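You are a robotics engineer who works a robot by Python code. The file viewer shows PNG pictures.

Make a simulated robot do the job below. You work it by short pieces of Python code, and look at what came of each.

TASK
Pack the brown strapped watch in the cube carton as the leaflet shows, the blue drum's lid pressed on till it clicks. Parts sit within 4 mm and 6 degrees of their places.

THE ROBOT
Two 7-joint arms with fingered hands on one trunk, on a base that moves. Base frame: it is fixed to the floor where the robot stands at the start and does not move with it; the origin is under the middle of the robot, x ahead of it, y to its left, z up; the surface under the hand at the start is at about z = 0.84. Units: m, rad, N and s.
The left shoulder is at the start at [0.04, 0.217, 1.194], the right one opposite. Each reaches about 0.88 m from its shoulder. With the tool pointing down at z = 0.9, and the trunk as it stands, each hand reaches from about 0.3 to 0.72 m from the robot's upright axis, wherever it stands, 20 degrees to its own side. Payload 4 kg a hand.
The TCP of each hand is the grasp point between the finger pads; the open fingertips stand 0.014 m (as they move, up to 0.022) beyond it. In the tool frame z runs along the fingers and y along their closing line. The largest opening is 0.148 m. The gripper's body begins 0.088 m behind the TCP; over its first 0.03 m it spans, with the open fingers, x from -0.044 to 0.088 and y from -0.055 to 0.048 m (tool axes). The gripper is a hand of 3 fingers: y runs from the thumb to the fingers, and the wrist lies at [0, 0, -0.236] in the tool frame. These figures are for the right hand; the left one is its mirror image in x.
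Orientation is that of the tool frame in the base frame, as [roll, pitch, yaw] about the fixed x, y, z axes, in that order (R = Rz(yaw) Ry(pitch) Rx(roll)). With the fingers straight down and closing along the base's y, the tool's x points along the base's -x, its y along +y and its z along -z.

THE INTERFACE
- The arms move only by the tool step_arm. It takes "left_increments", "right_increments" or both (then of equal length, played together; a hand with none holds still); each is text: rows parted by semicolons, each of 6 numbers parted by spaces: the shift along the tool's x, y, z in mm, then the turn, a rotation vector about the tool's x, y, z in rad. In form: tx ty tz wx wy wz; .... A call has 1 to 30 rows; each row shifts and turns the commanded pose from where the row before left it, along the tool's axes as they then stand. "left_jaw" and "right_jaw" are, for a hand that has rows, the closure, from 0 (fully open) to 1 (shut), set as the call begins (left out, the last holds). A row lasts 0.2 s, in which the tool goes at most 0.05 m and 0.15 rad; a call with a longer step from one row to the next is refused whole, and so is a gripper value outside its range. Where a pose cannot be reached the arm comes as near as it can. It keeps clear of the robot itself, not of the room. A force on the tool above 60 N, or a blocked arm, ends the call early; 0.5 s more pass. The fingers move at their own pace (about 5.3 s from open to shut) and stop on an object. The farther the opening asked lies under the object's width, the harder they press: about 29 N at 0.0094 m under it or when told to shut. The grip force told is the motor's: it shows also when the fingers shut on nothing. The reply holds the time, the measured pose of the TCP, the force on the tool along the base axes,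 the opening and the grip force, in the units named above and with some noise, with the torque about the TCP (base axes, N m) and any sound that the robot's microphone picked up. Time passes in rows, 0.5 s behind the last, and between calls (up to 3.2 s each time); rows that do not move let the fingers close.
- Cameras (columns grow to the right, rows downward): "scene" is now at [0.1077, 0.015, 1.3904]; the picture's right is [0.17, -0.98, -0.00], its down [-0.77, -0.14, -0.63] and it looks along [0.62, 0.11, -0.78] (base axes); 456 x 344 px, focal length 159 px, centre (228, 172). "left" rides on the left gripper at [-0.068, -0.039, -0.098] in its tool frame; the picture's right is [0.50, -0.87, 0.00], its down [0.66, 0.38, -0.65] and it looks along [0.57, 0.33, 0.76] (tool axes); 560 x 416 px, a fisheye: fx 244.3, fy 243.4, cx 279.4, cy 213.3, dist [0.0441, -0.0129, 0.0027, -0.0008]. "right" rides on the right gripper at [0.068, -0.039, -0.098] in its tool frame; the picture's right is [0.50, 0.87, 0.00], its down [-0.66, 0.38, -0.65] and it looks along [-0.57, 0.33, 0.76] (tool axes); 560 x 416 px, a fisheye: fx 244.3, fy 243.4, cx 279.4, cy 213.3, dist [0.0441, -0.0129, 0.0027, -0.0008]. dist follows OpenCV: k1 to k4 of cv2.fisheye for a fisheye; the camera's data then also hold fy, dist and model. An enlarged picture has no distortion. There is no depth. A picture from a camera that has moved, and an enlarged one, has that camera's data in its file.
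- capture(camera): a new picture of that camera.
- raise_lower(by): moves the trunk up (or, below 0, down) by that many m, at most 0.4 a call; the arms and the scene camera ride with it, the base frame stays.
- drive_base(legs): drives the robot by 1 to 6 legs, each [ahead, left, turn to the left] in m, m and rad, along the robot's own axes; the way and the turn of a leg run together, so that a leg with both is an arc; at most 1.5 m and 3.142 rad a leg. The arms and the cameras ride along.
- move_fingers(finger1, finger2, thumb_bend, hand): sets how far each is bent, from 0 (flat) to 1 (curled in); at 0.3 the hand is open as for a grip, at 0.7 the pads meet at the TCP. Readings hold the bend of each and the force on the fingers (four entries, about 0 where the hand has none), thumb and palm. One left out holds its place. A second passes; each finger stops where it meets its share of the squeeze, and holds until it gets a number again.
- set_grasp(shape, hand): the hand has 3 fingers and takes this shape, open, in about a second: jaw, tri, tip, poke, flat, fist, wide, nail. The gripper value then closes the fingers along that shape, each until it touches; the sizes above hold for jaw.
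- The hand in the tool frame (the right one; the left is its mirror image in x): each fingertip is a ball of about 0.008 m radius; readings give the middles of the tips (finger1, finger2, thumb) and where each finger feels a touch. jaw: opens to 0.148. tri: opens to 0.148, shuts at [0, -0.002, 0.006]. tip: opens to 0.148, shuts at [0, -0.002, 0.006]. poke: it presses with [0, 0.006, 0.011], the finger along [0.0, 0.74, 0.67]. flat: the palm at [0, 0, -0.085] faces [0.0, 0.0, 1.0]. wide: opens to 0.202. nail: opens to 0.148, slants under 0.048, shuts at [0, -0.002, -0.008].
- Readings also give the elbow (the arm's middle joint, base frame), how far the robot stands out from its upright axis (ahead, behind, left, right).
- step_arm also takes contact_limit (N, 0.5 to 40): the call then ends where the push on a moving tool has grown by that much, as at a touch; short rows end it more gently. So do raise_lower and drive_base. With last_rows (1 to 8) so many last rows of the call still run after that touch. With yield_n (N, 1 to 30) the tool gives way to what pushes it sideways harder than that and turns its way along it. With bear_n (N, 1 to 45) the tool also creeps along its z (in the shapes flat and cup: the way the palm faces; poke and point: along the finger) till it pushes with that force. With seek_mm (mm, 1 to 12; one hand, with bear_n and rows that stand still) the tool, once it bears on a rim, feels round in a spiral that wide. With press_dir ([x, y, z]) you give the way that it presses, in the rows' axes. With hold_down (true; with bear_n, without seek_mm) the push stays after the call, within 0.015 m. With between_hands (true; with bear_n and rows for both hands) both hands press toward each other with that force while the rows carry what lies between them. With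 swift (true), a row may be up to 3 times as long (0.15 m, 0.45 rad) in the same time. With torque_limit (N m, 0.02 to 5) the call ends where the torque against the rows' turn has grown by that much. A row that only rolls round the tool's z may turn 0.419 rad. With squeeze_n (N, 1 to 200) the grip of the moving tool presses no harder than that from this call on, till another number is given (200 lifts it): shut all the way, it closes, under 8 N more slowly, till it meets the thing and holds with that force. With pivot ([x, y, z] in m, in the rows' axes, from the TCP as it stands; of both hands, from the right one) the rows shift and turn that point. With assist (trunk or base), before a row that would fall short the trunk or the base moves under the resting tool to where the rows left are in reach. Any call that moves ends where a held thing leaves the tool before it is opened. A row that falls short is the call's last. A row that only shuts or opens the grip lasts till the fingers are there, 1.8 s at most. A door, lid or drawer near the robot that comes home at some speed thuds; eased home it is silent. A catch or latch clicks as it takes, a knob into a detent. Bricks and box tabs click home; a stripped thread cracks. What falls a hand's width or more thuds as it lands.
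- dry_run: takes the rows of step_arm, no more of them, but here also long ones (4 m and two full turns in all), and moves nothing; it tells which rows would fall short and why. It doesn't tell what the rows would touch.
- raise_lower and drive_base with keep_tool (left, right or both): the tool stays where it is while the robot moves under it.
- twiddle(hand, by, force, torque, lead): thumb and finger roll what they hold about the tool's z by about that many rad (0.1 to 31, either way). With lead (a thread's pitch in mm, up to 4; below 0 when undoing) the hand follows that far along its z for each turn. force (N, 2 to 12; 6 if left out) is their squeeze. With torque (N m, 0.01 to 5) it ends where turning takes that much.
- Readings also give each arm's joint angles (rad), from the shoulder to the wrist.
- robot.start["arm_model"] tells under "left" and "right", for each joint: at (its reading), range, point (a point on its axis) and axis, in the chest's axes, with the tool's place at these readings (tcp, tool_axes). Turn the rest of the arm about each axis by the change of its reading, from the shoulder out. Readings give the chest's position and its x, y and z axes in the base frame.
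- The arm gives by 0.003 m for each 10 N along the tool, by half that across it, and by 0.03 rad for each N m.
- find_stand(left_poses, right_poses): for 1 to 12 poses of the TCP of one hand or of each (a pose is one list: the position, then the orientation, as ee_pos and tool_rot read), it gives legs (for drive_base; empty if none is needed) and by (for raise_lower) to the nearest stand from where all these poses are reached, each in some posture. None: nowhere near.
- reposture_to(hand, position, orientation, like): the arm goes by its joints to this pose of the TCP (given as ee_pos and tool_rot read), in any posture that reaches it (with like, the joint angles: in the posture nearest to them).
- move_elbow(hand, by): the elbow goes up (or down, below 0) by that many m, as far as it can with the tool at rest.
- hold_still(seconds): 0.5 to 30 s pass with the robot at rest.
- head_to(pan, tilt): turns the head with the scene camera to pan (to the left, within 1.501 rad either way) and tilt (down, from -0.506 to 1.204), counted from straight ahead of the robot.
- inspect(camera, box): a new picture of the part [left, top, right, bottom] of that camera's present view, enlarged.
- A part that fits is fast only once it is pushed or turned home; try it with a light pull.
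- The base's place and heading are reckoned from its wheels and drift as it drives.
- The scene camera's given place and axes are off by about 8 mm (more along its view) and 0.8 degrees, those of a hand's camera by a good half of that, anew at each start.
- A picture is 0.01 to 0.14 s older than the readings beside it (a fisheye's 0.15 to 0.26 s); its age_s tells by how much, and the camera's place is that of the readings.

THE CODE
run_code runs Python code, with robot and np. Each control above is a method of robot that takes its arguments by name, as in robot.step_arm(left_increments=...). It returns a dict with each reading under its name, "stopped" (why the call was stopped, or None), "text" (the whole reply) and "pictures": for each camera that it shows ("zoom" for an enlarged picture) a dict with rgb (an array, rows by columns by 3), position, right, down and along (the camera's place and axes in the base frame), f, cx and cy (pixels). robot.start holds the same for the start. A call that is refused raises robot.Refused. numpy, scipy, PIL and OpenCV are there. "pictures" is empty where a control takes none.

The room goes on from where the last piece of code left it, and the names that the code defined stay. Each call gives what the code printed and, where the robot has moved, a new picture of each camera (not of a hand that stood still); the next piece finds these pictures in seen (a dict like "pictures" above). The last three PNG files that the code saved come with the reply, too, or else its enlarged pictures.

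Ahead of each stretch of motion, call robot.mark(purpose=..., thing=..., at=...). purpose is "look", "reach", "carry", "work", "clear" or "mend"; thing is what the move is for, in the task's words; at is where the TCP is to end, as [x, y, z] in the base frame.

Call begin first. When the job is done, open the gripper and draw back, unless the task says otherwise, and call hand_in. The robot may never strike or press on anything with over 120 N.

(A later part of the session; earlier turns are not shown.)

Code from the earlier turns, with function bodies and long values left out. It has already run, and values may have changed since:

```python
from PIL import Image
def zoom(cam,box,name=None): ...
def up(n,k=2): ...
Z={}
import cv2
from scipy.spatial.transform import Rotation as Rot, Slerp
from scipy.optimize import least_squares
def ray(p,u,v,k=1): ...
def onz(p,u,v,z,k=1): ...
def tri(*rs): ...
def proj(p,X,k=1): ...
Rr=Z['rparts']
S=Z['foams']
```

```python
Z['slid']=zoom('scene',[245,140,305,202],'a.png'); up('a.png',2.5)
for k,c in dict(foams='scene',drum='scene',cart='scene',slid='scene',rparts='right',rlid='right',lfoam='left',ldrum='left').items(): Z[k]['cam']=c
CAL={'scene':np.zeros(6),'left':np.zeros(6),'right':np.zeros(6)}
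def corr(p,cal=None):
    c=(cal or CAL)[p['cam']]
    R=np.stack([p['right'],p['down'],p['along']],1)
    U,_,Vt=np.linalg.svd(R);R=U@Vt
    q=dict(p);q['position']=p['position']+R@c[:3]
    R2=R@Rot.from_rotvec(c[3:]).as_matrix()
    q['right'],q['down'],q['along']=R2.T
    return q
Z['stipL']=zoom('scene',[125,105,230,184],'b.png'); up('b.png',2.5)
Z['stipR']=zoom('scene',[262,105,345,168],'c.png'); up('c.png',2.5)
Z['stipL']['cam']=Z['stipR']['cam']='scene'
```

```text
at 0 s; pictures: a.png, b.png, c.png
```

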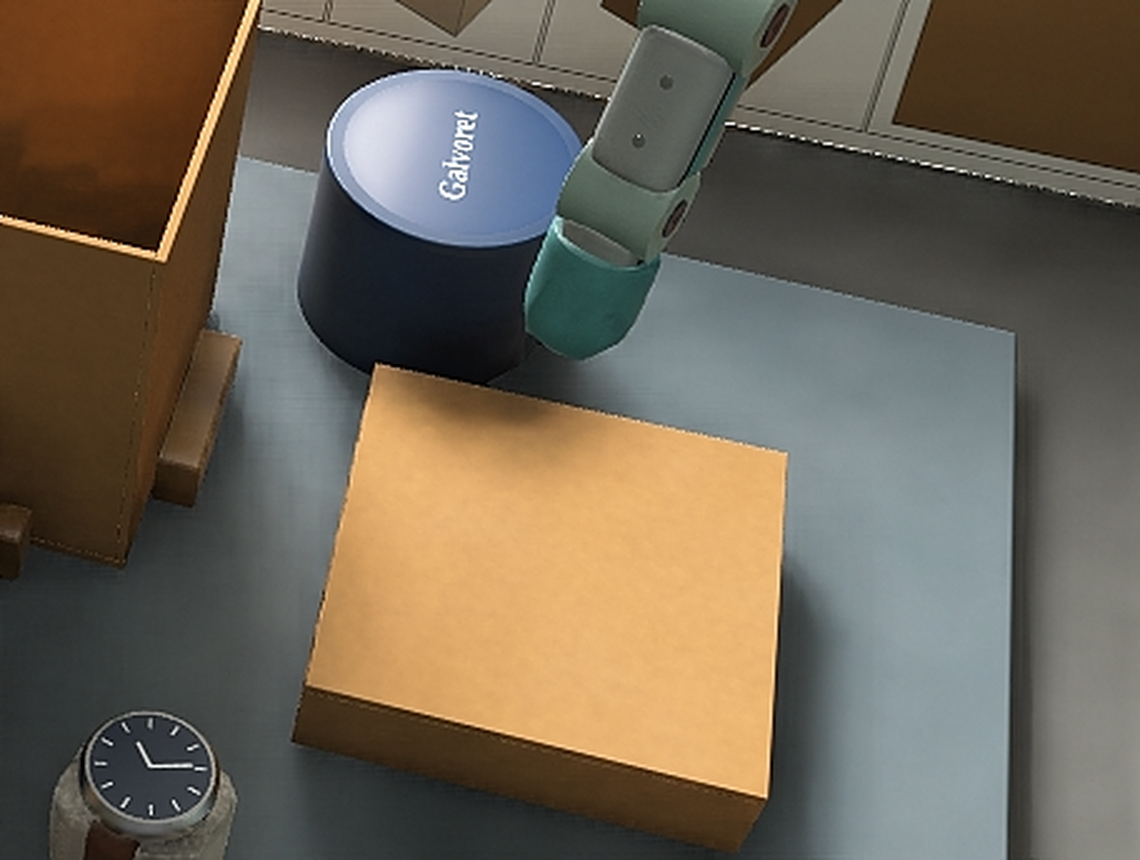

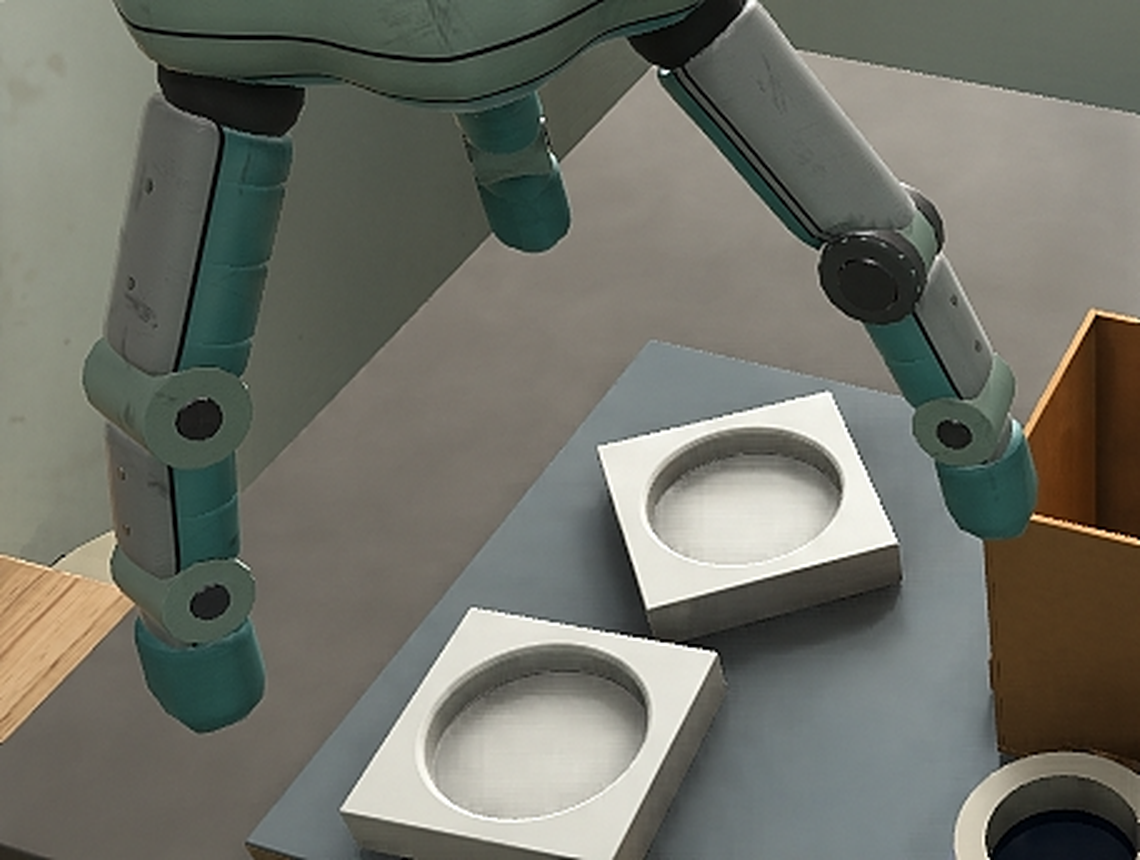

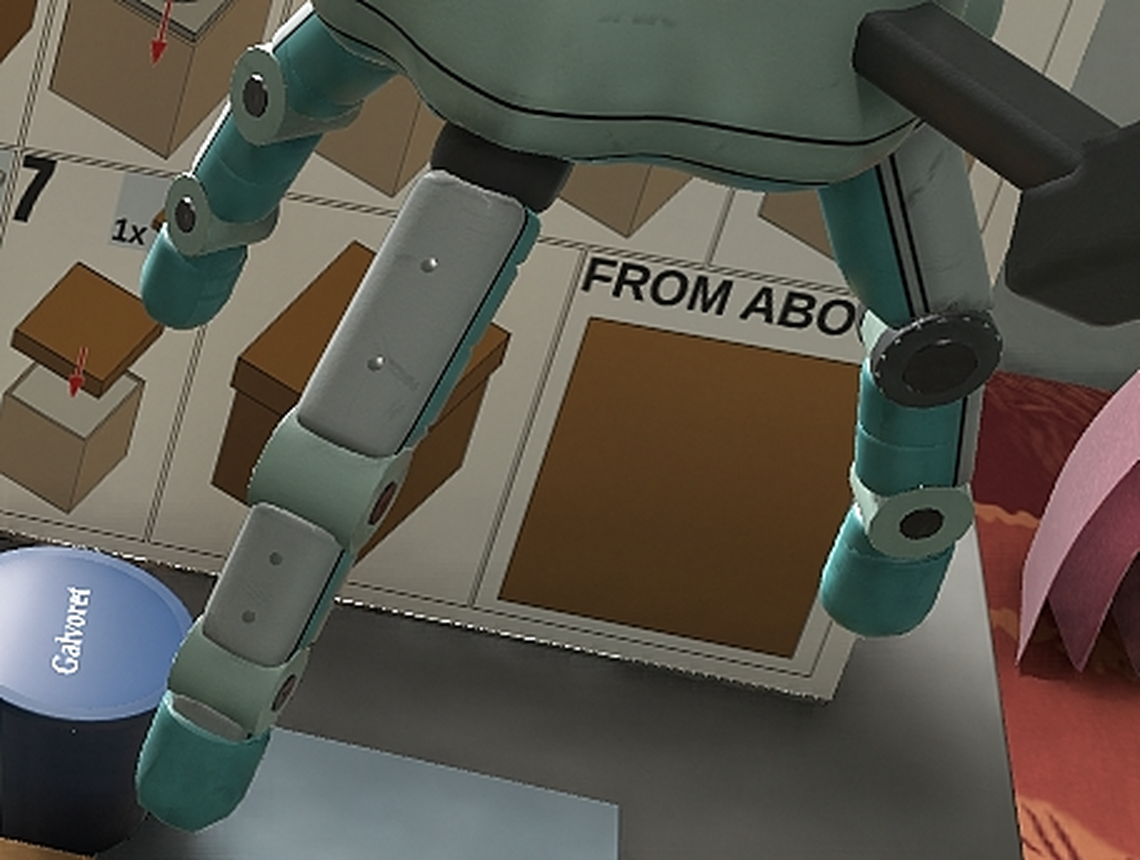

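```python
P=dict(z0=0.84,cx=0.58,cy=0.075,cyaw=-0.1,cw=0.118,cl=0.118,ch=0.14,
       Ax=0.49,Ay=0.31,Ayaw=-0.03,Aw=0.108,Ah=0.025,Bx=0.635,By=0.277,Byaw=0.55,Bw=0.108,Bh=0.025,
       Lx=0.53,Ly=-0.1,Lyaw=-0.1,Lw=0.128,Lh=0.028,Wx=0.415,Wy=0.01,Wh=0.047,Mx=0.75,My=0.35,Nx=0.4,Ny=0.38)
SG={'FL':(1,1),'FR':(1,-1),'NR':(-1,-1),'NL':(-1,1)}
def corner(P,o,c,top=True):
    s=SG[c];a=P[o+'yaw'];w=P[o+'w']/2;l=P.get(o+'l',P[o+'w'])/2
    return np.array([P[o+'x']+np.cos(a)*s[0]*l-np.sin(a)*s[1]*w,P[o+'y']+np.sin(a)*s[0]*l+np.cos(a)*s[1]*w,P['z0']+(P[o+'h'] if top else 0)])
def mp(P,n):
    if n=='W': return np.array([P['Wx'],P['Wy'],P['z0']+P['Wh']])
    if n in('M','N'): return np.array([P[n+'x'],P[n+'y'],P['z0']])
    return corner(P,n[0],n[1:3],len(n)==3)
OBS=[('foams',2.5,dict(AFL=(300,397),AFR=(648,460),ANR=(497,761),ANL=(114,685),AFRb=(661,512),ANRb=(513,812),ANLb=(145,739),BFL=(478,170),BFR=(807,92),BNR=(905,305),BNL=(551,399),BNRb=(911,359),M=(556,18))),
('lfoam',2,dict(BFL=(511,470),BNL=(815,658),BNR=(826,269),BNLb=(845,666),BNRb=(861,311),AFL=(751,790),AFR=(903,650),ANR=(1063,902),ANL=(922,996),M=(173,93),cNL=(1036,305),N=(899,1029))),
('cart',2.5,dict(cFL=(250,80),cFR=(639,161),cNR=(538,441),cNRb=(498,755),cNLb=(128,658),LFL=(756,548))),
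('rparts',2,dict(cFL=(454,1064),cFR=(200,936),cNR=(459,711),cNL=(719,888),cNRb=(400,485),cFRb=(205,688),cNLb=(612,646),LFL=(136,594),LNL=(361,306),W=(581,258),AFR=(815,808),AFL=(970,900),AFRb=(796,775),BNL=(840,866),BFL=(775,1014),BFR=(561,1019),M=(643,1088))),
('drum',2.5,dict(W=(796,544),LNL=(1018,429))),
('ldrum',2,dict(W=(889,296))),
('stipL',2.5,dict(N=(247,843))),
('slid',2.5,dict(LFL=(376,364),LFR=(788,453),LNR=(767,798),LNL=(306,684),LNLb=(292,741),LNRb=(738,853))),
('rlid',2,dict(LNR=(478,91),LNL=(906,431),LFL=(643,765),LFR=(256,532),LNRb=(496,72),LNLb=(898,393),cNR=(1020,900),cNRb=(951,637)))]
keys=list(P)
def unpack(x):
    return dict(zip(keys,x[18:])),{'scene':x[:6],'left':x[6:12],'right':x[12:18]}
def res(x):
    P_,C=unpack(x);r=[]
    for n,k,d in OBS:
        q=corr(Z[n],C)
        for a,uv in d.items(): r+=list((proj(q,mp(P_,a),k)[0]-uv)/1.5)
    r+=list(C['scene']/np.array([.005,.005,.008,.01,.01,.01]))
    for h in('left','right'): r+=list(C[h]/np.array([.003,.003,.004,.005,.005,.005]))
    return np.array(r)
s=least_squares(res,np.r_[np.zeros(18),list(P.values())])
P,CAL=unpack(s.x);sd=np.sqrt(np.diag(np.linalg.inv(s.jac.T@s.jac)))
print(CAL);print({k:(round(float(v),4),round(float(e),4)) for (k,v),e in zip(P.items(),sd[18:])});print(np.round(s.fun,1))
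```

```text
{'scene': array([-0.0011, -0.0042, -0.0109,  0.0104,  0.0066, -0.0035]), 'left': array([ 0.0009, -0.0016,  0.0001,  0.0138,  0.003 , -0.0027]), 'right': array([ 0.0012, -0.0008,  0.0013,  0.0029,  0.0041,  0.0072])}
{'z0': (0.8589, 0.0059), 'cx': (0.5762, 0.0036), 'cy': (0.0684, 0.0024), 'cyaw': (-0.1472, 0.0038), 'cw': (0.1165, 0.0016), 'cl': (0.1168, 0.0016), 'ch': (0.1337, 0.0019), 'Ax': (0.4876, 0.0029), 'Ay': (0.3093, 0.0047), 'Ayaw': (-0.0497, 0.0038), 'Aw': (0.1077, 0.0015), 'Ah': (0.0232, 0.0005), 'Bx': (0.6307, 0.0043), 'By': (0.2711, 0.0044), 'Byaw': (0.553, 0.0038), 'Bw': (0.1077, 0.0015), 'Bh': (0.0234, 0.0005), 'Lx': (0.5122, 0.003), 'Ly': (-0.1048, 0.0026), 'Lyaw': (-0.115, 0.0035), 'Lw': (0.1252, 0.0017), 'Lh': (0.0284, 0.0006), 'Wx': (0.4115, 0.0023), 'Wy': (0.0046, 0.0021), 'Wh': (0.0484, 0.001), 'Mx': (0.7539, 0.0059), 'My': (0.3627, 0.0056), 'Nx': (0.4314, 0.0028), 'Ny': (0.4103, 0.006)}
[ 0.1  0.7  0.1  0.2 -0.9  0.2  0.6  0.5  0.5  1.   1.2 -0.2 -0.8 -1.3  0.6  0.   0.1 -0.8 -0.8 -0.1 -0.8 -0.  -0.2  0.2 -0.5  0.4 -0.   0.   0.4 -0.4  0.1
  0.2 -0.2 -0.5  0.8 -1.  -0.2  0.5 -0.6  0.2 -0.6 -0.1  0.5  0.5  0.1 -0.3 -0.2  1.   0.6  0.8  0.4 -0.6  0.4  0.1 -0.4  0.2 -1.5  1.1  0.9  0.6  0.2 -0.6
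  0.2 -0.4  0.5 -0.5 -0.6 -0.1  0.3  1.2  0.  -0.5  0.1  0.7 -1.4  0.8 -0.1 -0.2  1.1 -0.2  0.5 -1.   0.3  1.2 -0.   0.5 -0.8 -0.5  0.4 -1.1 -0.1 -0.5  0.7
  0.2 -0.1 -0.2 -0.3 -0.1  0.6 -0.6 -0.1 -0.5  0.1 -0.8  0.5 -0.3  0.2  0.2  0.7  0.6 -0.1  1.  -0.1 -0.6 -0.6 -1.   0.1 -0.2  0.7 -1.   0.1 -0.3  0.   0.3
  0.1  0.5 -0.4  0.6 -1.3  0.6 -0.3  0.1 -0.2 -0.8 -1.4  1.   0.7 -0.4  0.3 -0.5  0.   2.8  0.6 -0.5  0.4 -0.3  0.3  0.6  0.8  1.4]
at 0 s; pictures: none, as the robot has not moved
```

```python
def zoom(cam,box,name=None,k=2):
    r=robot.inspect(camera=cam,box=[int(b) for b in box])
    p=r['pictures']['zoom'];p['cam']=cam;p['rd']={a:b for a,b in r.items() if a not in('pictures','text')}
    if name: Image.fromarray(p['rgb']).resize((int(p['rgb'].shape[1]*k),int(p['rgb'].shape[0]*k)),Image.LANCZOS).save(name)
    return p
def cap(cam,name=None,k=2):
    r=robot.capture(camera=cam)
    p=r['pictures'][cam];p['cam']=cam;p['rd']={a:b for a,b in r.items() if a not in('pictures','text')}
    if name: Image.fromarray(p['rgb']).resize((int(p['rgb'].shape[1]*k),int(p['rgb'].shape[0]*k)),Image.LANCZOS).save(name)
    return p
for h in('left','right'):
    Z[h+'h1']=zoom(h,[70,115,150,235]);Z[h+'h2']=zoom(h,[408,115,488,240])
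    Image.fromarray(np.hstack([Z[h+'h1']['rgb'],Z[h+'h2']['rgb']])).save(h+'.png')
print(Z['lefth1']['rd'])
Z['s0']=zoom('scene',[120,40,240,180],'c.png',3)
```

```text
{'stopped': None, '3.39 times; it has an f, cx and cy of its own': ''}
at 0 s; pictures: left.png, right.png, c.png
```

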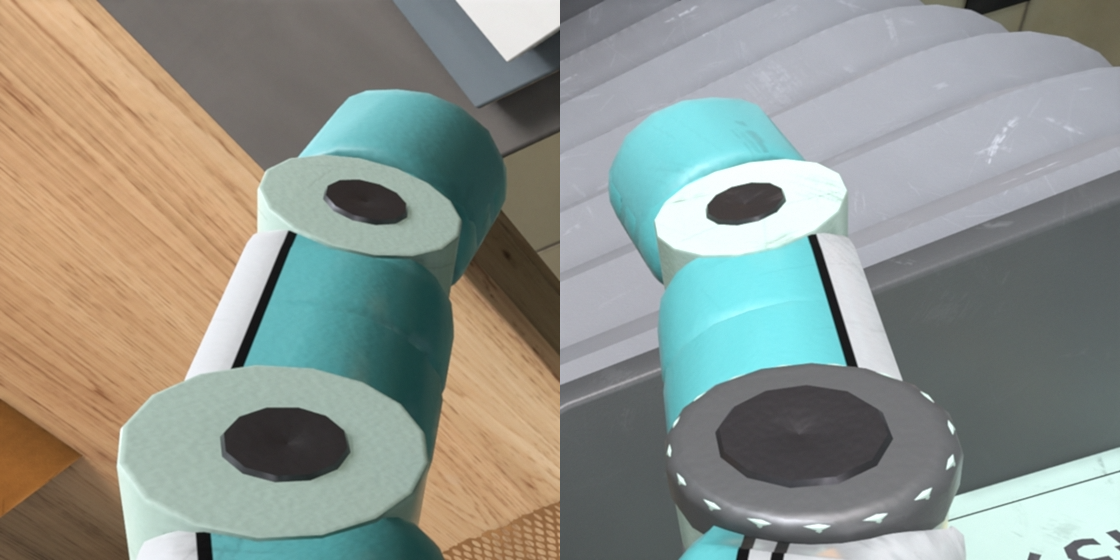

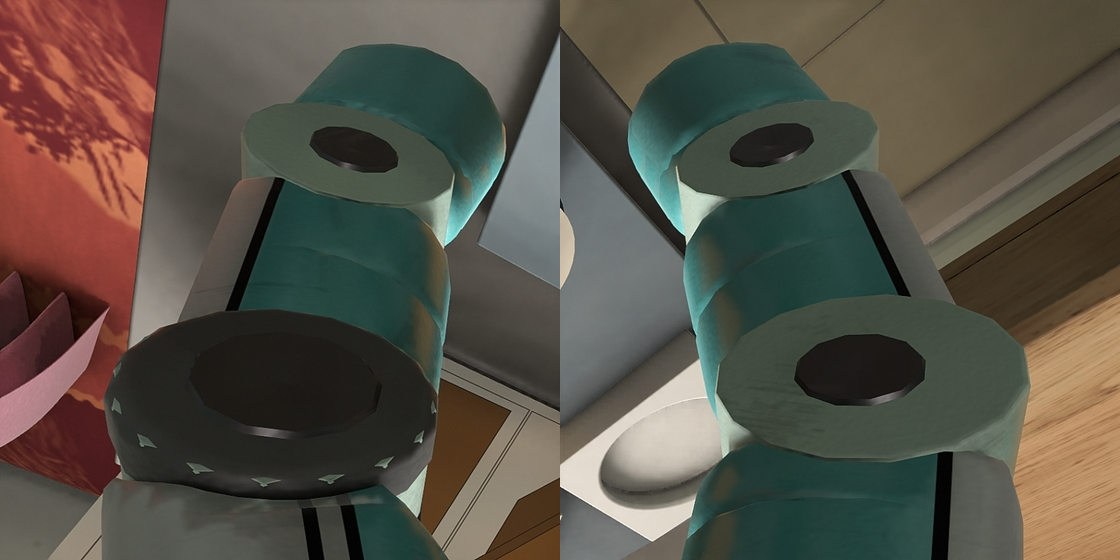

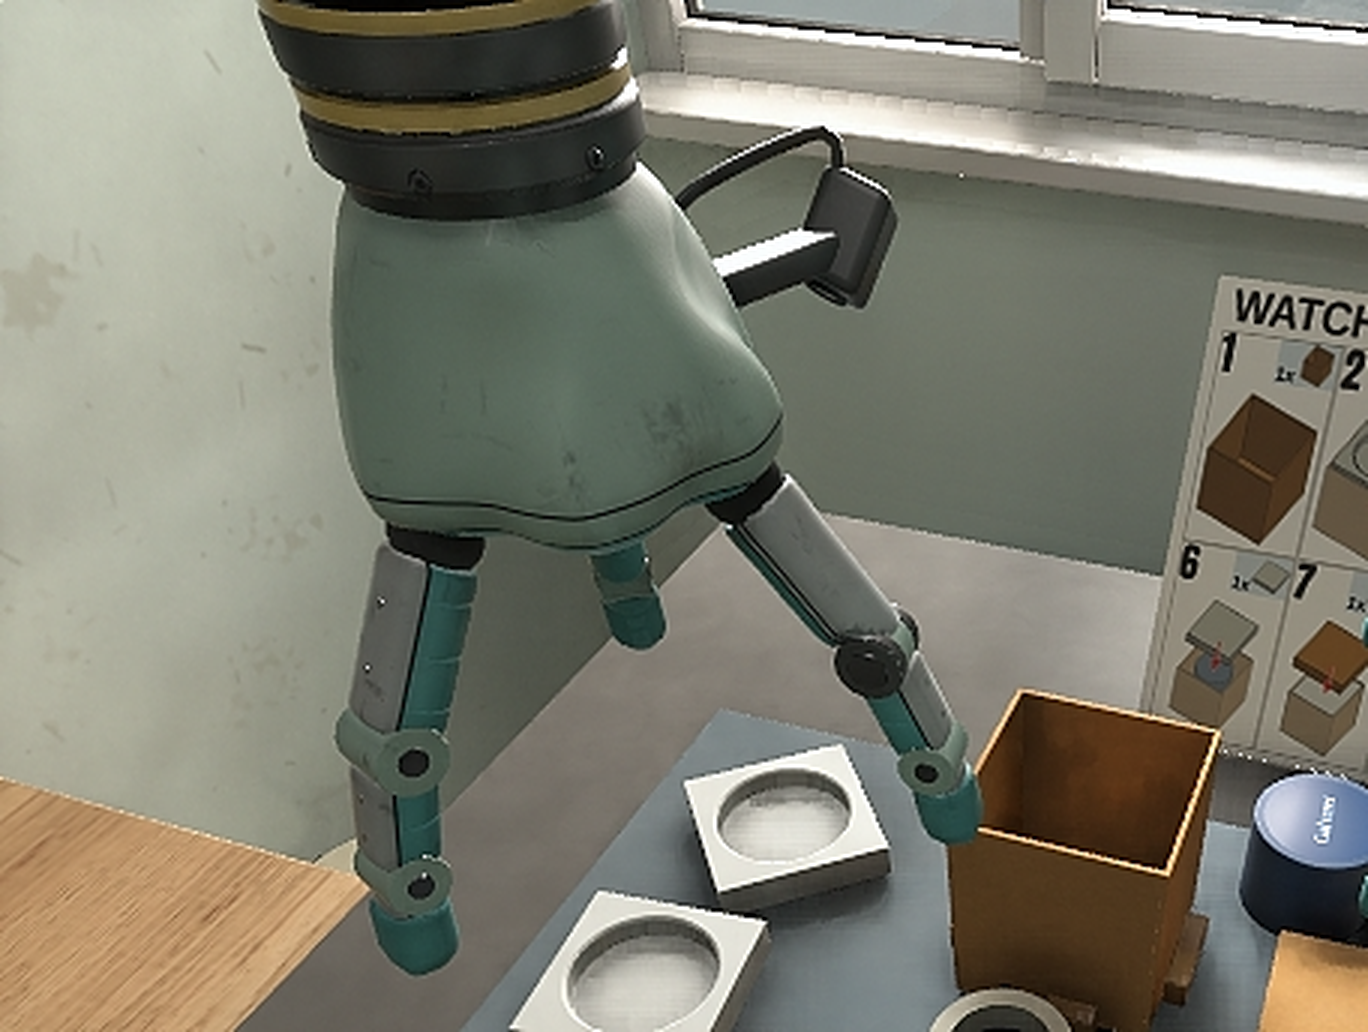

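```python
def RM(rpy): return Rot.from_euler('xyz',rpy).as_matrix()
st=robot.start
# camera-in-tool nominal from start
T0={h:(np.array(st[h+'_ee_pos']),RM(st[h+'_tool_rot'])) for h in('left','right')}
CT={}
for h in('left','right'):
    p=st['pictures'][h];t,R=T0[h]
    CT[h]=(R.T@(p['position']-t),R.T@np.stack([p['right'],p['down'],p['along']],1));print(CT[h])
    print(Z[h+'h1']['position'],Z[h+'h1']['right'],p['position'],p['right'])
P.update(rD=0.08,zD=-0.01,tD=0.009,rM=0.07,zM=-0.04,tM=0.01,tM2=0.013)
ANG={'left':{'1':150,'2':30,'t':270},'right':{'1':30,'2':150,'t':270}}
def hub(P,h,f,j,campos,T):
    a=np.radians(ANG[h][f]);e=np.array([np.cos(a),np.sin(a),0]);n=np.array([-np.sin(a),np.cos(a),0])
    t,R=T;c=e*P['r'+j]+np.array([0,0,P['z'+j]])
    sg=np.sign(n@(R.T@(campos-t)-c))
    return t+R@(c+sg*n*P['t'+j+('2' if f=='t' and j=='M' else '')])
HOBS=[('lefth1',1,'left',{'1D':(367,200),'1M':(286,441)}),('lefth2',1,'left',{'tD':(185,202),'tM':(243,432)}),
('righth1',1,'right',{'tD':(354,146),'tM':(288,378)}),('righth2',1,'right',{'1D':(211,145),'1M':(299,365)}),
('stipL',2.5,'left',{'2D':(209,601),'2M':(198,419),'tD':(953,433),'tM':(866,282)}),
('stipR',2.5,'right',{'2D':(184,215),'2M':(255,96),'tD':(921,524),'tM':(940,367),'1D':(285,692),'1M':(383,502)})]
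keys=list(P)
def res2(x):
    P_,C=unpack(x);r=[]
    for n,k,h,d in HOBS:
        q=corr(Z[n],C)
        for a,uv in d.items(): r+=list((proj(q,hub(P_,h,a[0],a[1],q['position'],T0[h]),k)[0]-uv)/(2 if k>1 else 5))
    return np.r_[res(x),r]
s=least_squares(res2,np.r_[np.zeros(18),list(P.values())])
P,CAL=unpack(s.x);sd=np.sqrt(np.diag(np.linalg.inv(s.jac.T@s.jac)))
print(CAL,sd[:18]);print({k:(round(float(v),4),round(float(e),4)) for (k,v),e in zip(P.items(),sd[18:])});print(np.round(s.fun,1))
```

```text
(array([-0.0661, -0.0395, -0.0974]), array([[ 0.5006,  0.6552,  0.5659],
       [-0.8657,  0.378 ,  0.3281],
       [ 0.001 , -0.6542,  0.7564]]))
[0.4128 0.1266 1.2759] [-0.4992 -0.8665  0.0022] [0.4128 0.1266 1.2759] [-0.4992 -0.8665  0.0022]
(array([ 0.0671, -0.0408, -0.098 ]), array([[ 0.4998, -0.6552, -0.5665],
       [ 0.8661,  0.379 ,  0.326 ],
       [ 0.0012, -0.6537,  0.7568]]))
[ 0.375  -0.1317  1.2405] [-0.4976  0.8674  0.0007] [ 0.375  -0.1317  1.2405] [-0.4976  0.8674  0.0007]
{'scene': array([-0.0024, -0.0054, -0.01  ,  0.0107,  0.007 , -0.0047]), 'left': array([-0.    , -0.0034, -0.0005,  0.0123,  0.0019, -0.0061]), 'right': array([0.0007, 0.0015, 0.0032, 0.004 , 0.0053, 0.0062])} [0.0006 0.0015 0.0018 0.0013 0.0013 0.0008 0.0003 0.0015 0.0018 0.0016 0.0016 0.0014 0.0003 0.0015 0.0017 0.0013 0.0013 0.0013]
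{'z0': (0.8583, 0.0024), 'cx': (0.5785, 0.0007), 'cy': (0.0699, 0.0004), 'cyaw': (-0.1452, 0.002), 'cw': (0.1164, 0.0003), 'cl': (0.117, 0.0004), 'ch': (0.1339, 0.0005), 'Ax': (0.4894, 0.0007), 'Ay': (0.311, 0.0007), 'Ayaw': (-0.0486, 0.0022), 'Aw': (0.1079, 0.0003), 'Ah': (0.0232, 0.0004), 'Bx': (0.6327, 0.001), 'By': (0.2729, 0.0008), 'Byaw': (0.5537, 0.0022), 'Bw': (0.1079, 0.0004), 'Bh': (0.0235, 0.0004), 'Lx': (0.5147, 0.0006), 'Ly': (-0.1037, 0.0004), 'Lyaw': (-0.1137, 0.0017), 'Lw': (0.1254, 0.0003), 'Lh': (0.0284, 0.0005), 'Wx': (0.4137, 0.0005), 'Wy': (0.0059, 0.0004), 'Wh': (0.0482, 0.0007), 'Mx': (0.7562, 0.0014), 'My': (0.3649, 0.0011), 'Nx': (0.4331, 0.0009), 'Ny': (0.412, 0.0011), 'rD': (0.0783, 0.0002), 'zD': (-0.0158, 0.0023), 'tD': (0.0083, 0.0002), 'rM': (0.0663, 0.0002), 'zM': (-0.0474, 0.0023), 'tM': (0.0089, 0.0002), 'tM2': (0.0096, 0.0004)}
[ 0.   0.7  0.2  0.3 -0.8  0.3  0.5  0.5  0.5  1.   1.3 -0.2 -0.8 -1.4  0.5 -0.   0.1 -0.7 -0.8  0.1 -0.8  0.  -0.3  0.4 -0.9  0.4  0.2 -0.1  0.3 -0.3 -0.
  0.1 -0.2 -0.5  0.8 -1.1 -0.1  0.4 -0.7  0.3 -0.8  0.1  0.5  0.5  0.4 -0.6 -0.9  1.1  0.8  0.6  0.7 -0.5  0.3  0.1 -0.1 -0.  -1.5  1.1  1.3  0.8  0.  -0.6
  0.2 -0.3  0.7 -0.4 -0.5 -0.3  0.4  0.9  0.  -0.5  0.2  0.8 -1.5  0.6 -0.2 -0.2  1.1 -0.3  0.3 -1.   0.3  1.2 -0.1  0.6 -0.8 -0.5  0.5 -1.  -0.2 -0.3  0.7
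  0.4 -0.1  0.2 -0.2 -0.3  0.6 -0.7 -0.2 -0.3  0.  -0.9  0.3 -0.3 -0.1  0.2  0.7  0.5 -0.1  0.9 -0.1 -0.8 -0.7 -1.2  0.2 -0.5  0.7 -1.1  0.  -0.2 -0.1  0.2
  0.1  0.3 -0.4  0.6 -1.2  0.4 -0.3  0.2 -0.5 -1.1 -1.2  1.1  0.7 -0.5 -0.  -1.1 -0.1  2.5  0.4 -1.2  0.2  0.5  0.8  0.8  1.1  1.2 -0.6  0.2  0.5  0.6 -0.3
 -0.3  0.6 -0.6  1.   1.  -0.4  0.5  0.8 -1.1 -0.9  0.1  0.2  0.4  0.7 -0.6 -1.4 -1.2 -0.1 -0.3 -0.4 -0.3 -0.1  0.8 -0.  -0.6  1.4 -0.3 -0.5  1.3 -0.3  0.8]
at 0 s; pictures: none, as the robot has not moved
```

```python
def circ(c,r,n=90,R=np.eye(3)):
    a=np.linspace(0,2*np.pi,n);return np.array(c)+(np.stack([r*np.cos(a),r*np.sin(a),0*a],1))@R.T
def draw(p,polys,name,k=2,cal=True):
    q=corr(p) if cal else p
    im=np.array(Image.fromarray(p['rgb']).resize((int(p['rgb'].shape[1]*k),int(p['rgb'].shape[0]*k)),Image.LANCZOS))
    cols=[(255,0,0),(0,255,0),(255,0,255),(255,255,0),(0,255,255)]
    for i,X in enumerate(polys):
        uv=proj(q,X,k)
        cv2.polylines(im,[np.round(np.clip(uv,-1e5,1e5)*16).astype(np.int32)],False,cols[i%5],1,cv2.LINE_AA,4)
    Image.fromarray(im).save(name)
def sph(p,c,r):
    d=c-corr(p)['position'];d/=np.linalg.norm(d);a=np.cross(d,[0.3,0.5,0.1]);a/=np.linalg.norm(a)
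    return circ(c,r,R=np.stack([a,np.cross(d,a),d],1))
for h,n,f in(('left','stipL','a.png'),('right','stipR','b.png')):
    t,R=T0[h];draw(Z[n],[sph(Z[n],t+R@np.array(x),0.008) for x in st[h+'_fingertips']],f,2.5)
def fitcirc(obs,x0,fixz=None):
    def r(x):
        z=x[3] if fixz is None else fixz
        return [np.linalg.norm(onz(corr(Z[n]),u,v,z,k)[:2]-x[:2])-x[2] for n,k,pts in obs for u,v in pts]
    s=least_squares(r,x0);return s.x,np.round(1000*s.fun,1)
print('neck out',fitcirc([('drum',2.5,[(157,285),(360,123),(559,280),(355,447)]),('rparts',2,[(608,535),(760,399),(859,480),(705,618)]),('ldrum',2,[(78,370),(320,15),(550,340),(305,711)])],[.44,.09,.04,.92]))
print('neck in',fitcirc([('drum',2.5,[(215,280),(360,165),(501,278),(357,397)]),('rparts',2,[(644,528),(752,436),(821,495),(712,590)]),('ldrum',2,[(145,400),(315,132),(481,380),(305,626)])],[.44,.09,.04,.92]))
print('floor',fitcirc([('drum',2.5,[(358,252),(280,272),(440,275)]),('rparts',2,[(690,549),(750,520),(785,460)]),('ldrum',2,[(310,186),(154,400),(463,390)])],[.44,.09,.03,.88]))
print('base bottom',fitcirc([('drum',2.5,[(360,638),(200,563),(520,568),(270,619),(450,620)]),('rparts',2,[(700,313),(600,361),(560,420)])],[.44,.09,.04,.86],P['z0']))
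print('shoulder',fitcirc([('drum',2.5,[(143,350),(576,345),(358,531),(200,466)]),('rparts',2,[(588,490),(650,390),(740,357)]),('ldrum',2,[(67,410),(300,741),(150,665)])],[.44,.09,.04,.9]))
print('lid top',fitcirc([('slid',2.5,[(327,140),(440,69),(470,248),(370,214),(560,115)]),('rlid',2,[(363,935),(495,842),(634,950),(510,1047)])],[.63,-.06,.04,.93]))
print('lid bot',fitcirc([('slid',2.5,[(298,290),(320,337),(360,368),(520,366)]),('rlid',2,[(520,725),(450,742),(600,750)])],[.63,-.06,.04,.86],P['z0']))
print('A chamf',fitcirc([('foams',2.5,[(221,600),(420,446),(560,540),(360,703)]),('lfoam',2,[(817,795),(872,733),(1005,880),(945,946)])],[.49,.31,.04,.88],P['z0']+P['Ah']))
print('A wall',fitcirc([('foams',2.5,[(235,605),(552,540),(360,696),(480,655)]),('lfoam',2,[(1000,880),(945,938)])],[.49,.31,.04,.88],P['z0']+P['Ah']-.002))
print('A floor',fitcirc([('foams',2.5,[(247,620),(430,486),(320,520),(530,522)]),('lfoam',2,[(841,800),(890,743),(875,885)])],[.49,.31,.04,.87]))
print('B chamf',fitcirc([('foams',2.5,[(539,250),(700,139),(830,220),(670,342)]),('lfoam',2,[(501,235),(565,134),(797,470),(735,563)])],[.63,.27,.04,.88],P['z0']+P['Ah']))
print('B wall',fitcirc([('foams',2.5,[(548,255),(824,222),(670,337),(770,305)]),('lfoam',2,[(790,470),(735,553)])],[.63,.27,.04,.88],P['z0']+P['Ah']-.002))
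print('B floor',fitcirc([('foams',2.5,[(556,270),(710,178),(610,206),(800,205)]),('lfoam',2,[(551,260),(608,184),(580,405)])],[.63,.27,.04,.87]))
```

```text
neck out (array([0.4485, 0.093 , 0.0376, 0.9192]), array([ 0. , -0.2, -0.1, -0.3,  0.1,  0.1, -0. ,  0.1, -0. ,  0. ,  0. ,  0.2]))
neck in (array([0.4486, 0.093 , 0.0268, 0.9193]), array([ 0. ,  0. , -0. ,  0. , -0.1, -0.2, -0.1, -0.1,  0.1,  0.1,  0.1,  0.2]))
floor (array([0.4489, 0.093 , 0.0268, 0.891 ]), array([-0.1,  0.5, -0.8,  0.8, -0.3, -0.3, -0.1, -0.3,  0.5]))
base bottom (array([0.4477, 0.0927, 0.0404, 0.86  ]), array([ 0.4, -0.4, -0.5,  0.2,  0.2,  0.1, -0.7,  0.6]))
shoulder (array([0.4474, 0.0928, 0.0413, 0.8997]), array([ 0.2,  0.1,  0.4, -1. , -1. ,  0.7,  0.2,  0.5, -0.6,  0.4]))
lid top (array([ 0.6452, -0.0653,  0.0413,  0.9223]), array([-0.3, -0.1,  0.2, -0.1, -0.3,  0.2, -0.2,  0.3,  0.3]))
lid bot (array([ 0.6437, -0.0656,  0.0412,  0.86  ]), array([ 0.3, -0.4, -0.5,  0.9, -0.3, -0.7,  0.7]))
A chamf (array([0.4893, 0.3109, 0.0457, 0.88  ]), array([-0.1,  0.3, -0.1,  0.2,  0.2, -0.5,  0.3, -0.4]))
A wall (array([0.4904, 0.3112, 0.0427, 0.88  ]), array([ 0. ,  0.3,  0.5, -1.4,  0.9, -0.3]))
A floor (array([0.4891, 0.3102, 0.0417, 0.8688]), array([ 1.3,  0.4,  0.4, -0.6,  0.3,  0.2, -2. ]))
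B chamf (array([0.6326, 0.273 , 0.0454, 0.88  ]), array([-0.6,  0.7, -0.7,  0.6, -0. , -0. ,  0.1, -0.2]))
B wall (array([0.6335, 0.2736, 0.0426, 0.88  ]), array([-0.3,  0.4,  0.4, -1.2,  0.5,  0.2]))
B floor (array([0.6322, 0.2731, 0.043 , 0.8678]), array([-0.3,  0.3, -0.6,  0.3, -0.6, -0.2,  1.1]))
at 0 s; pictures: a.png, b.png
```

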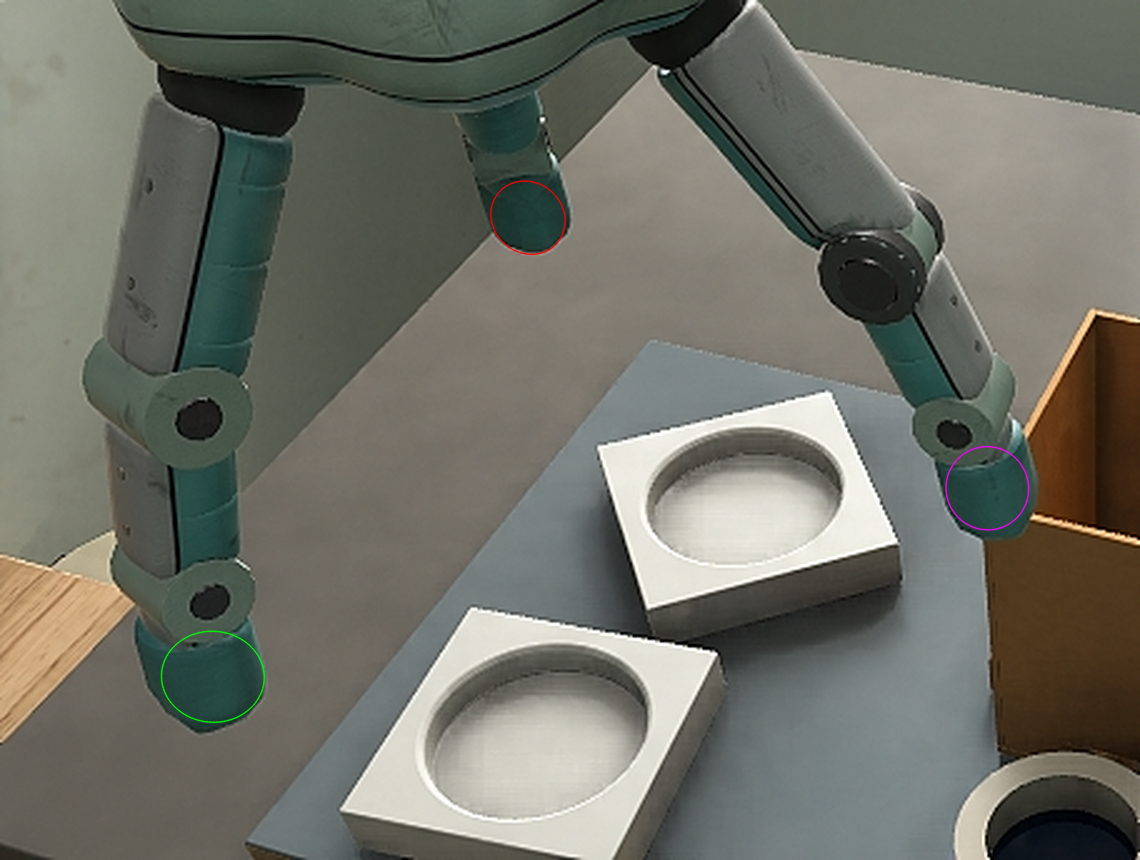

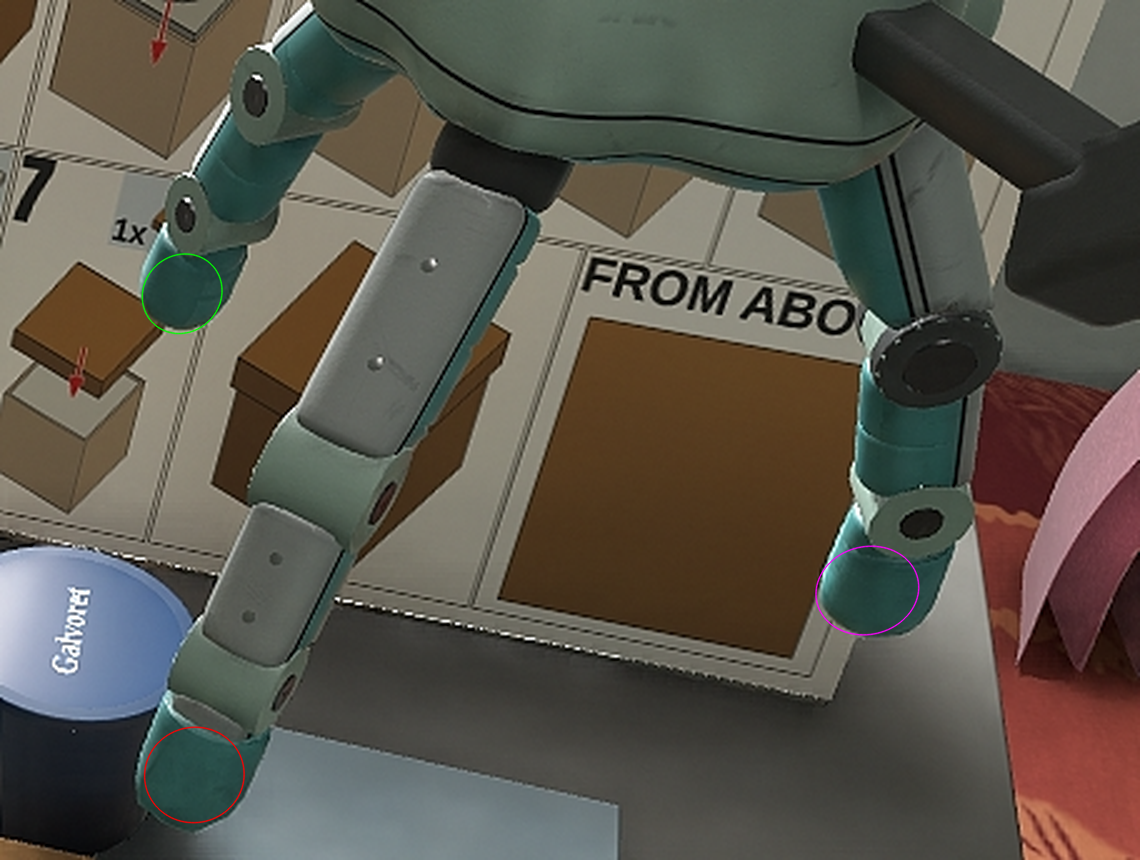

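```python
from scipy.ndimage import map_coordinates, gaussian_filter
def seg(a,b,n=14,m=0.08): 
    t=np.linspace(m,1-m,n)[:,None];return np.array(a)*(1-t)+np.array(b)*t
def arc(c,r,a0,a1,n=20,R=np.eye(3)):
    a=np.radians(np.linspace(a0,a1,n));return np.array(c)+(np.stack([r*np.cos(a),r*np.sin(a),0*a],1))@R.T
def findedges(p,X,w=4,thr=4,sign=0):
    q=corr(p);uv=proj(q,X);t=np.gradient(uv,axis=0);t/=np.linalg.norm(t,axis=1)[:,None];nn=np.stack([-t[:,1],t[:,0]],1)
    if 'g' not in p: p['g']=[gaussian_filter(p['rgb'][...,c].astype(float),0.7) for c in range(3)]
    s=np.arange(-w,w+.01,.25);pts=uv[:,None]+nn[:,None]*s[None,:,None]
    gs=np.array([np.gradient(map_coordinates(g,[pts[...,1],pts[...,0]],order=3,mode='nearest'),axis=1)*4 for g in p['g']])
    G=np.sqrt((gs**2).mean(0)) if sign==0 else sign*gs.mean(0)
    i=G.argmax(1);H,W=p['rgb'].shape[:2]
    ok=(G.max(1)>thr)&(i>0)&(i<len(s)-1)&(uv[:,0]>w)&(uv[:,1]>w)&(uv[:,0]<W-w)&(uv[:,1]<H-w)
    return uv+nn*s[i][:,None],nn,ok
def edgefit(model,x0,ws=(5,3,2),prior=None,show=None,k=2):
    x=np.array(x0,float)
    for w in ws:
        E=[findedges(m[0],m[1],w,sign=(m[2] if len(m)>2 else 0)) for m in model(x)]
        def r(x):
            o=[(((proj(corr(m[0]),m[1])-e)*n).sum(1))[ok] for m,(e,n,ok) in zip(model(x),E)]
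            if prior is not None: o.append((x-np.array(x0))/np.array(prior)*0.3)
            return np.concatenate(o)
        s=least_squares(r,x,loss='cauchy',f_scale=0.5,x_scale=0.001);x=s.x
    sd=np.sqrt(np.diag(np.linalg.pinv(s.jac.T@s.jac)))*0.5
    print('fit',x,'sd',sd,'n',len(s.fun),'med',round(np.median(abs(s.fun)),2))
    if show:
        for p,nm in show: draw(p,[m[1] for m in model(x) if m[0] is p],nm,k)
    return x
def sq(c,yaw,w,z=0,R=None):
    R=Rot.from_euler('z',yaw).as_matrix() if R is None else R
    return np.array([np.array(c)+R@np.array([a*w/2,b*w/2,z]) for a,b in[(1,1),(1,-1),(-1,-1),(-1,1),(1,1)]])  # FL FR NR NL; edges: far,right,near,left
Z['fA']=zoom('scene',[154,158,194,189]);Z['fB']=zoom('scene',[176,138,211,164])
for o,sn,bot in(('A','fA',(1,2)),('B','fB',(2,))):
    def model(x):
        cx,cy,ya,w,h,rc,rp,zf=x;c=[cx,cy,P['z0']];T=sq(c,ya,w,h);B=sq(c,ya,w,0);m=[]
        for p in(Z[sn],Z['lfoam']):
            m+=[(p,seg(T[i],T[i+1])) for i in range(4)]
            m+=[(p,arc([cx,cy,P['z0']+h-0.003],rp,170,280))]
        m+=[(Z[sn],seg(B[i],B[i+1])) for i in bot]
        return m
    x=edgefit(model,[P[o+'x'],P[o+'y'],P[o+'yaw'],.108,.0233,.0456,.0428,.01],ws=(3,2))
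    c=[x[0],x[1],P['z0']]
    draw(Z[sn],[sq(c,x[2],x[3],x[4]),circ(np.add(c,[0,0,.0095]),.0428),sq(c,x[2],x[3],0)],o+'.png',2.5)
Z['rim']=zoom('right',[268,198,380,278])
def model(x):
    cx,cy,ya,w,h,wi=x;c=[cx,cy,P['z0']];T=sq(c,ya,w,h);I=sq(c,ya,wi,h);m=[]
    for p in(Z['rim'],Z['cart']):
        m+=[(p,seg(T[i],T[i+1]),1) for i in range(4)]+[(p,seg(I[i],I[i+1]),-1) for i in range(4)]
    return m
xc=edgefit(model,[P['cx'],P['cy'],P['cyaw'],.1167,P['ch'],.111],ws=(3,2),show=[(Z['rim'],'c.png')])
```

```text
fit [ 0.4894  0.3111 -0.0518  0.1083  0.0237  0.0456  0.0419  0.01  ] sd [0.0001 0.0001 0.0012 0.0001 0.0002 0.     0.0001 0.    ] n 170 med 0.23
fit [ 0.6327  0.2731  0.5531  0.1084  0.0232 -2.6329  0.0418  0.01  ] sd [0.0001 0.0001 0.0013 0.0001 0.0001 0.     0.0001 0.    ] n 161 med 0.26
fit [ 0.5793  0.0703 -0.146   0.1178  0.1332  0.1124] sd [0.0001 0.0001 0.0007 0.0001 0.0001 0.0001] n 206 med 0.02
at 0 s; pictures: A.png, B.png, c.png
```

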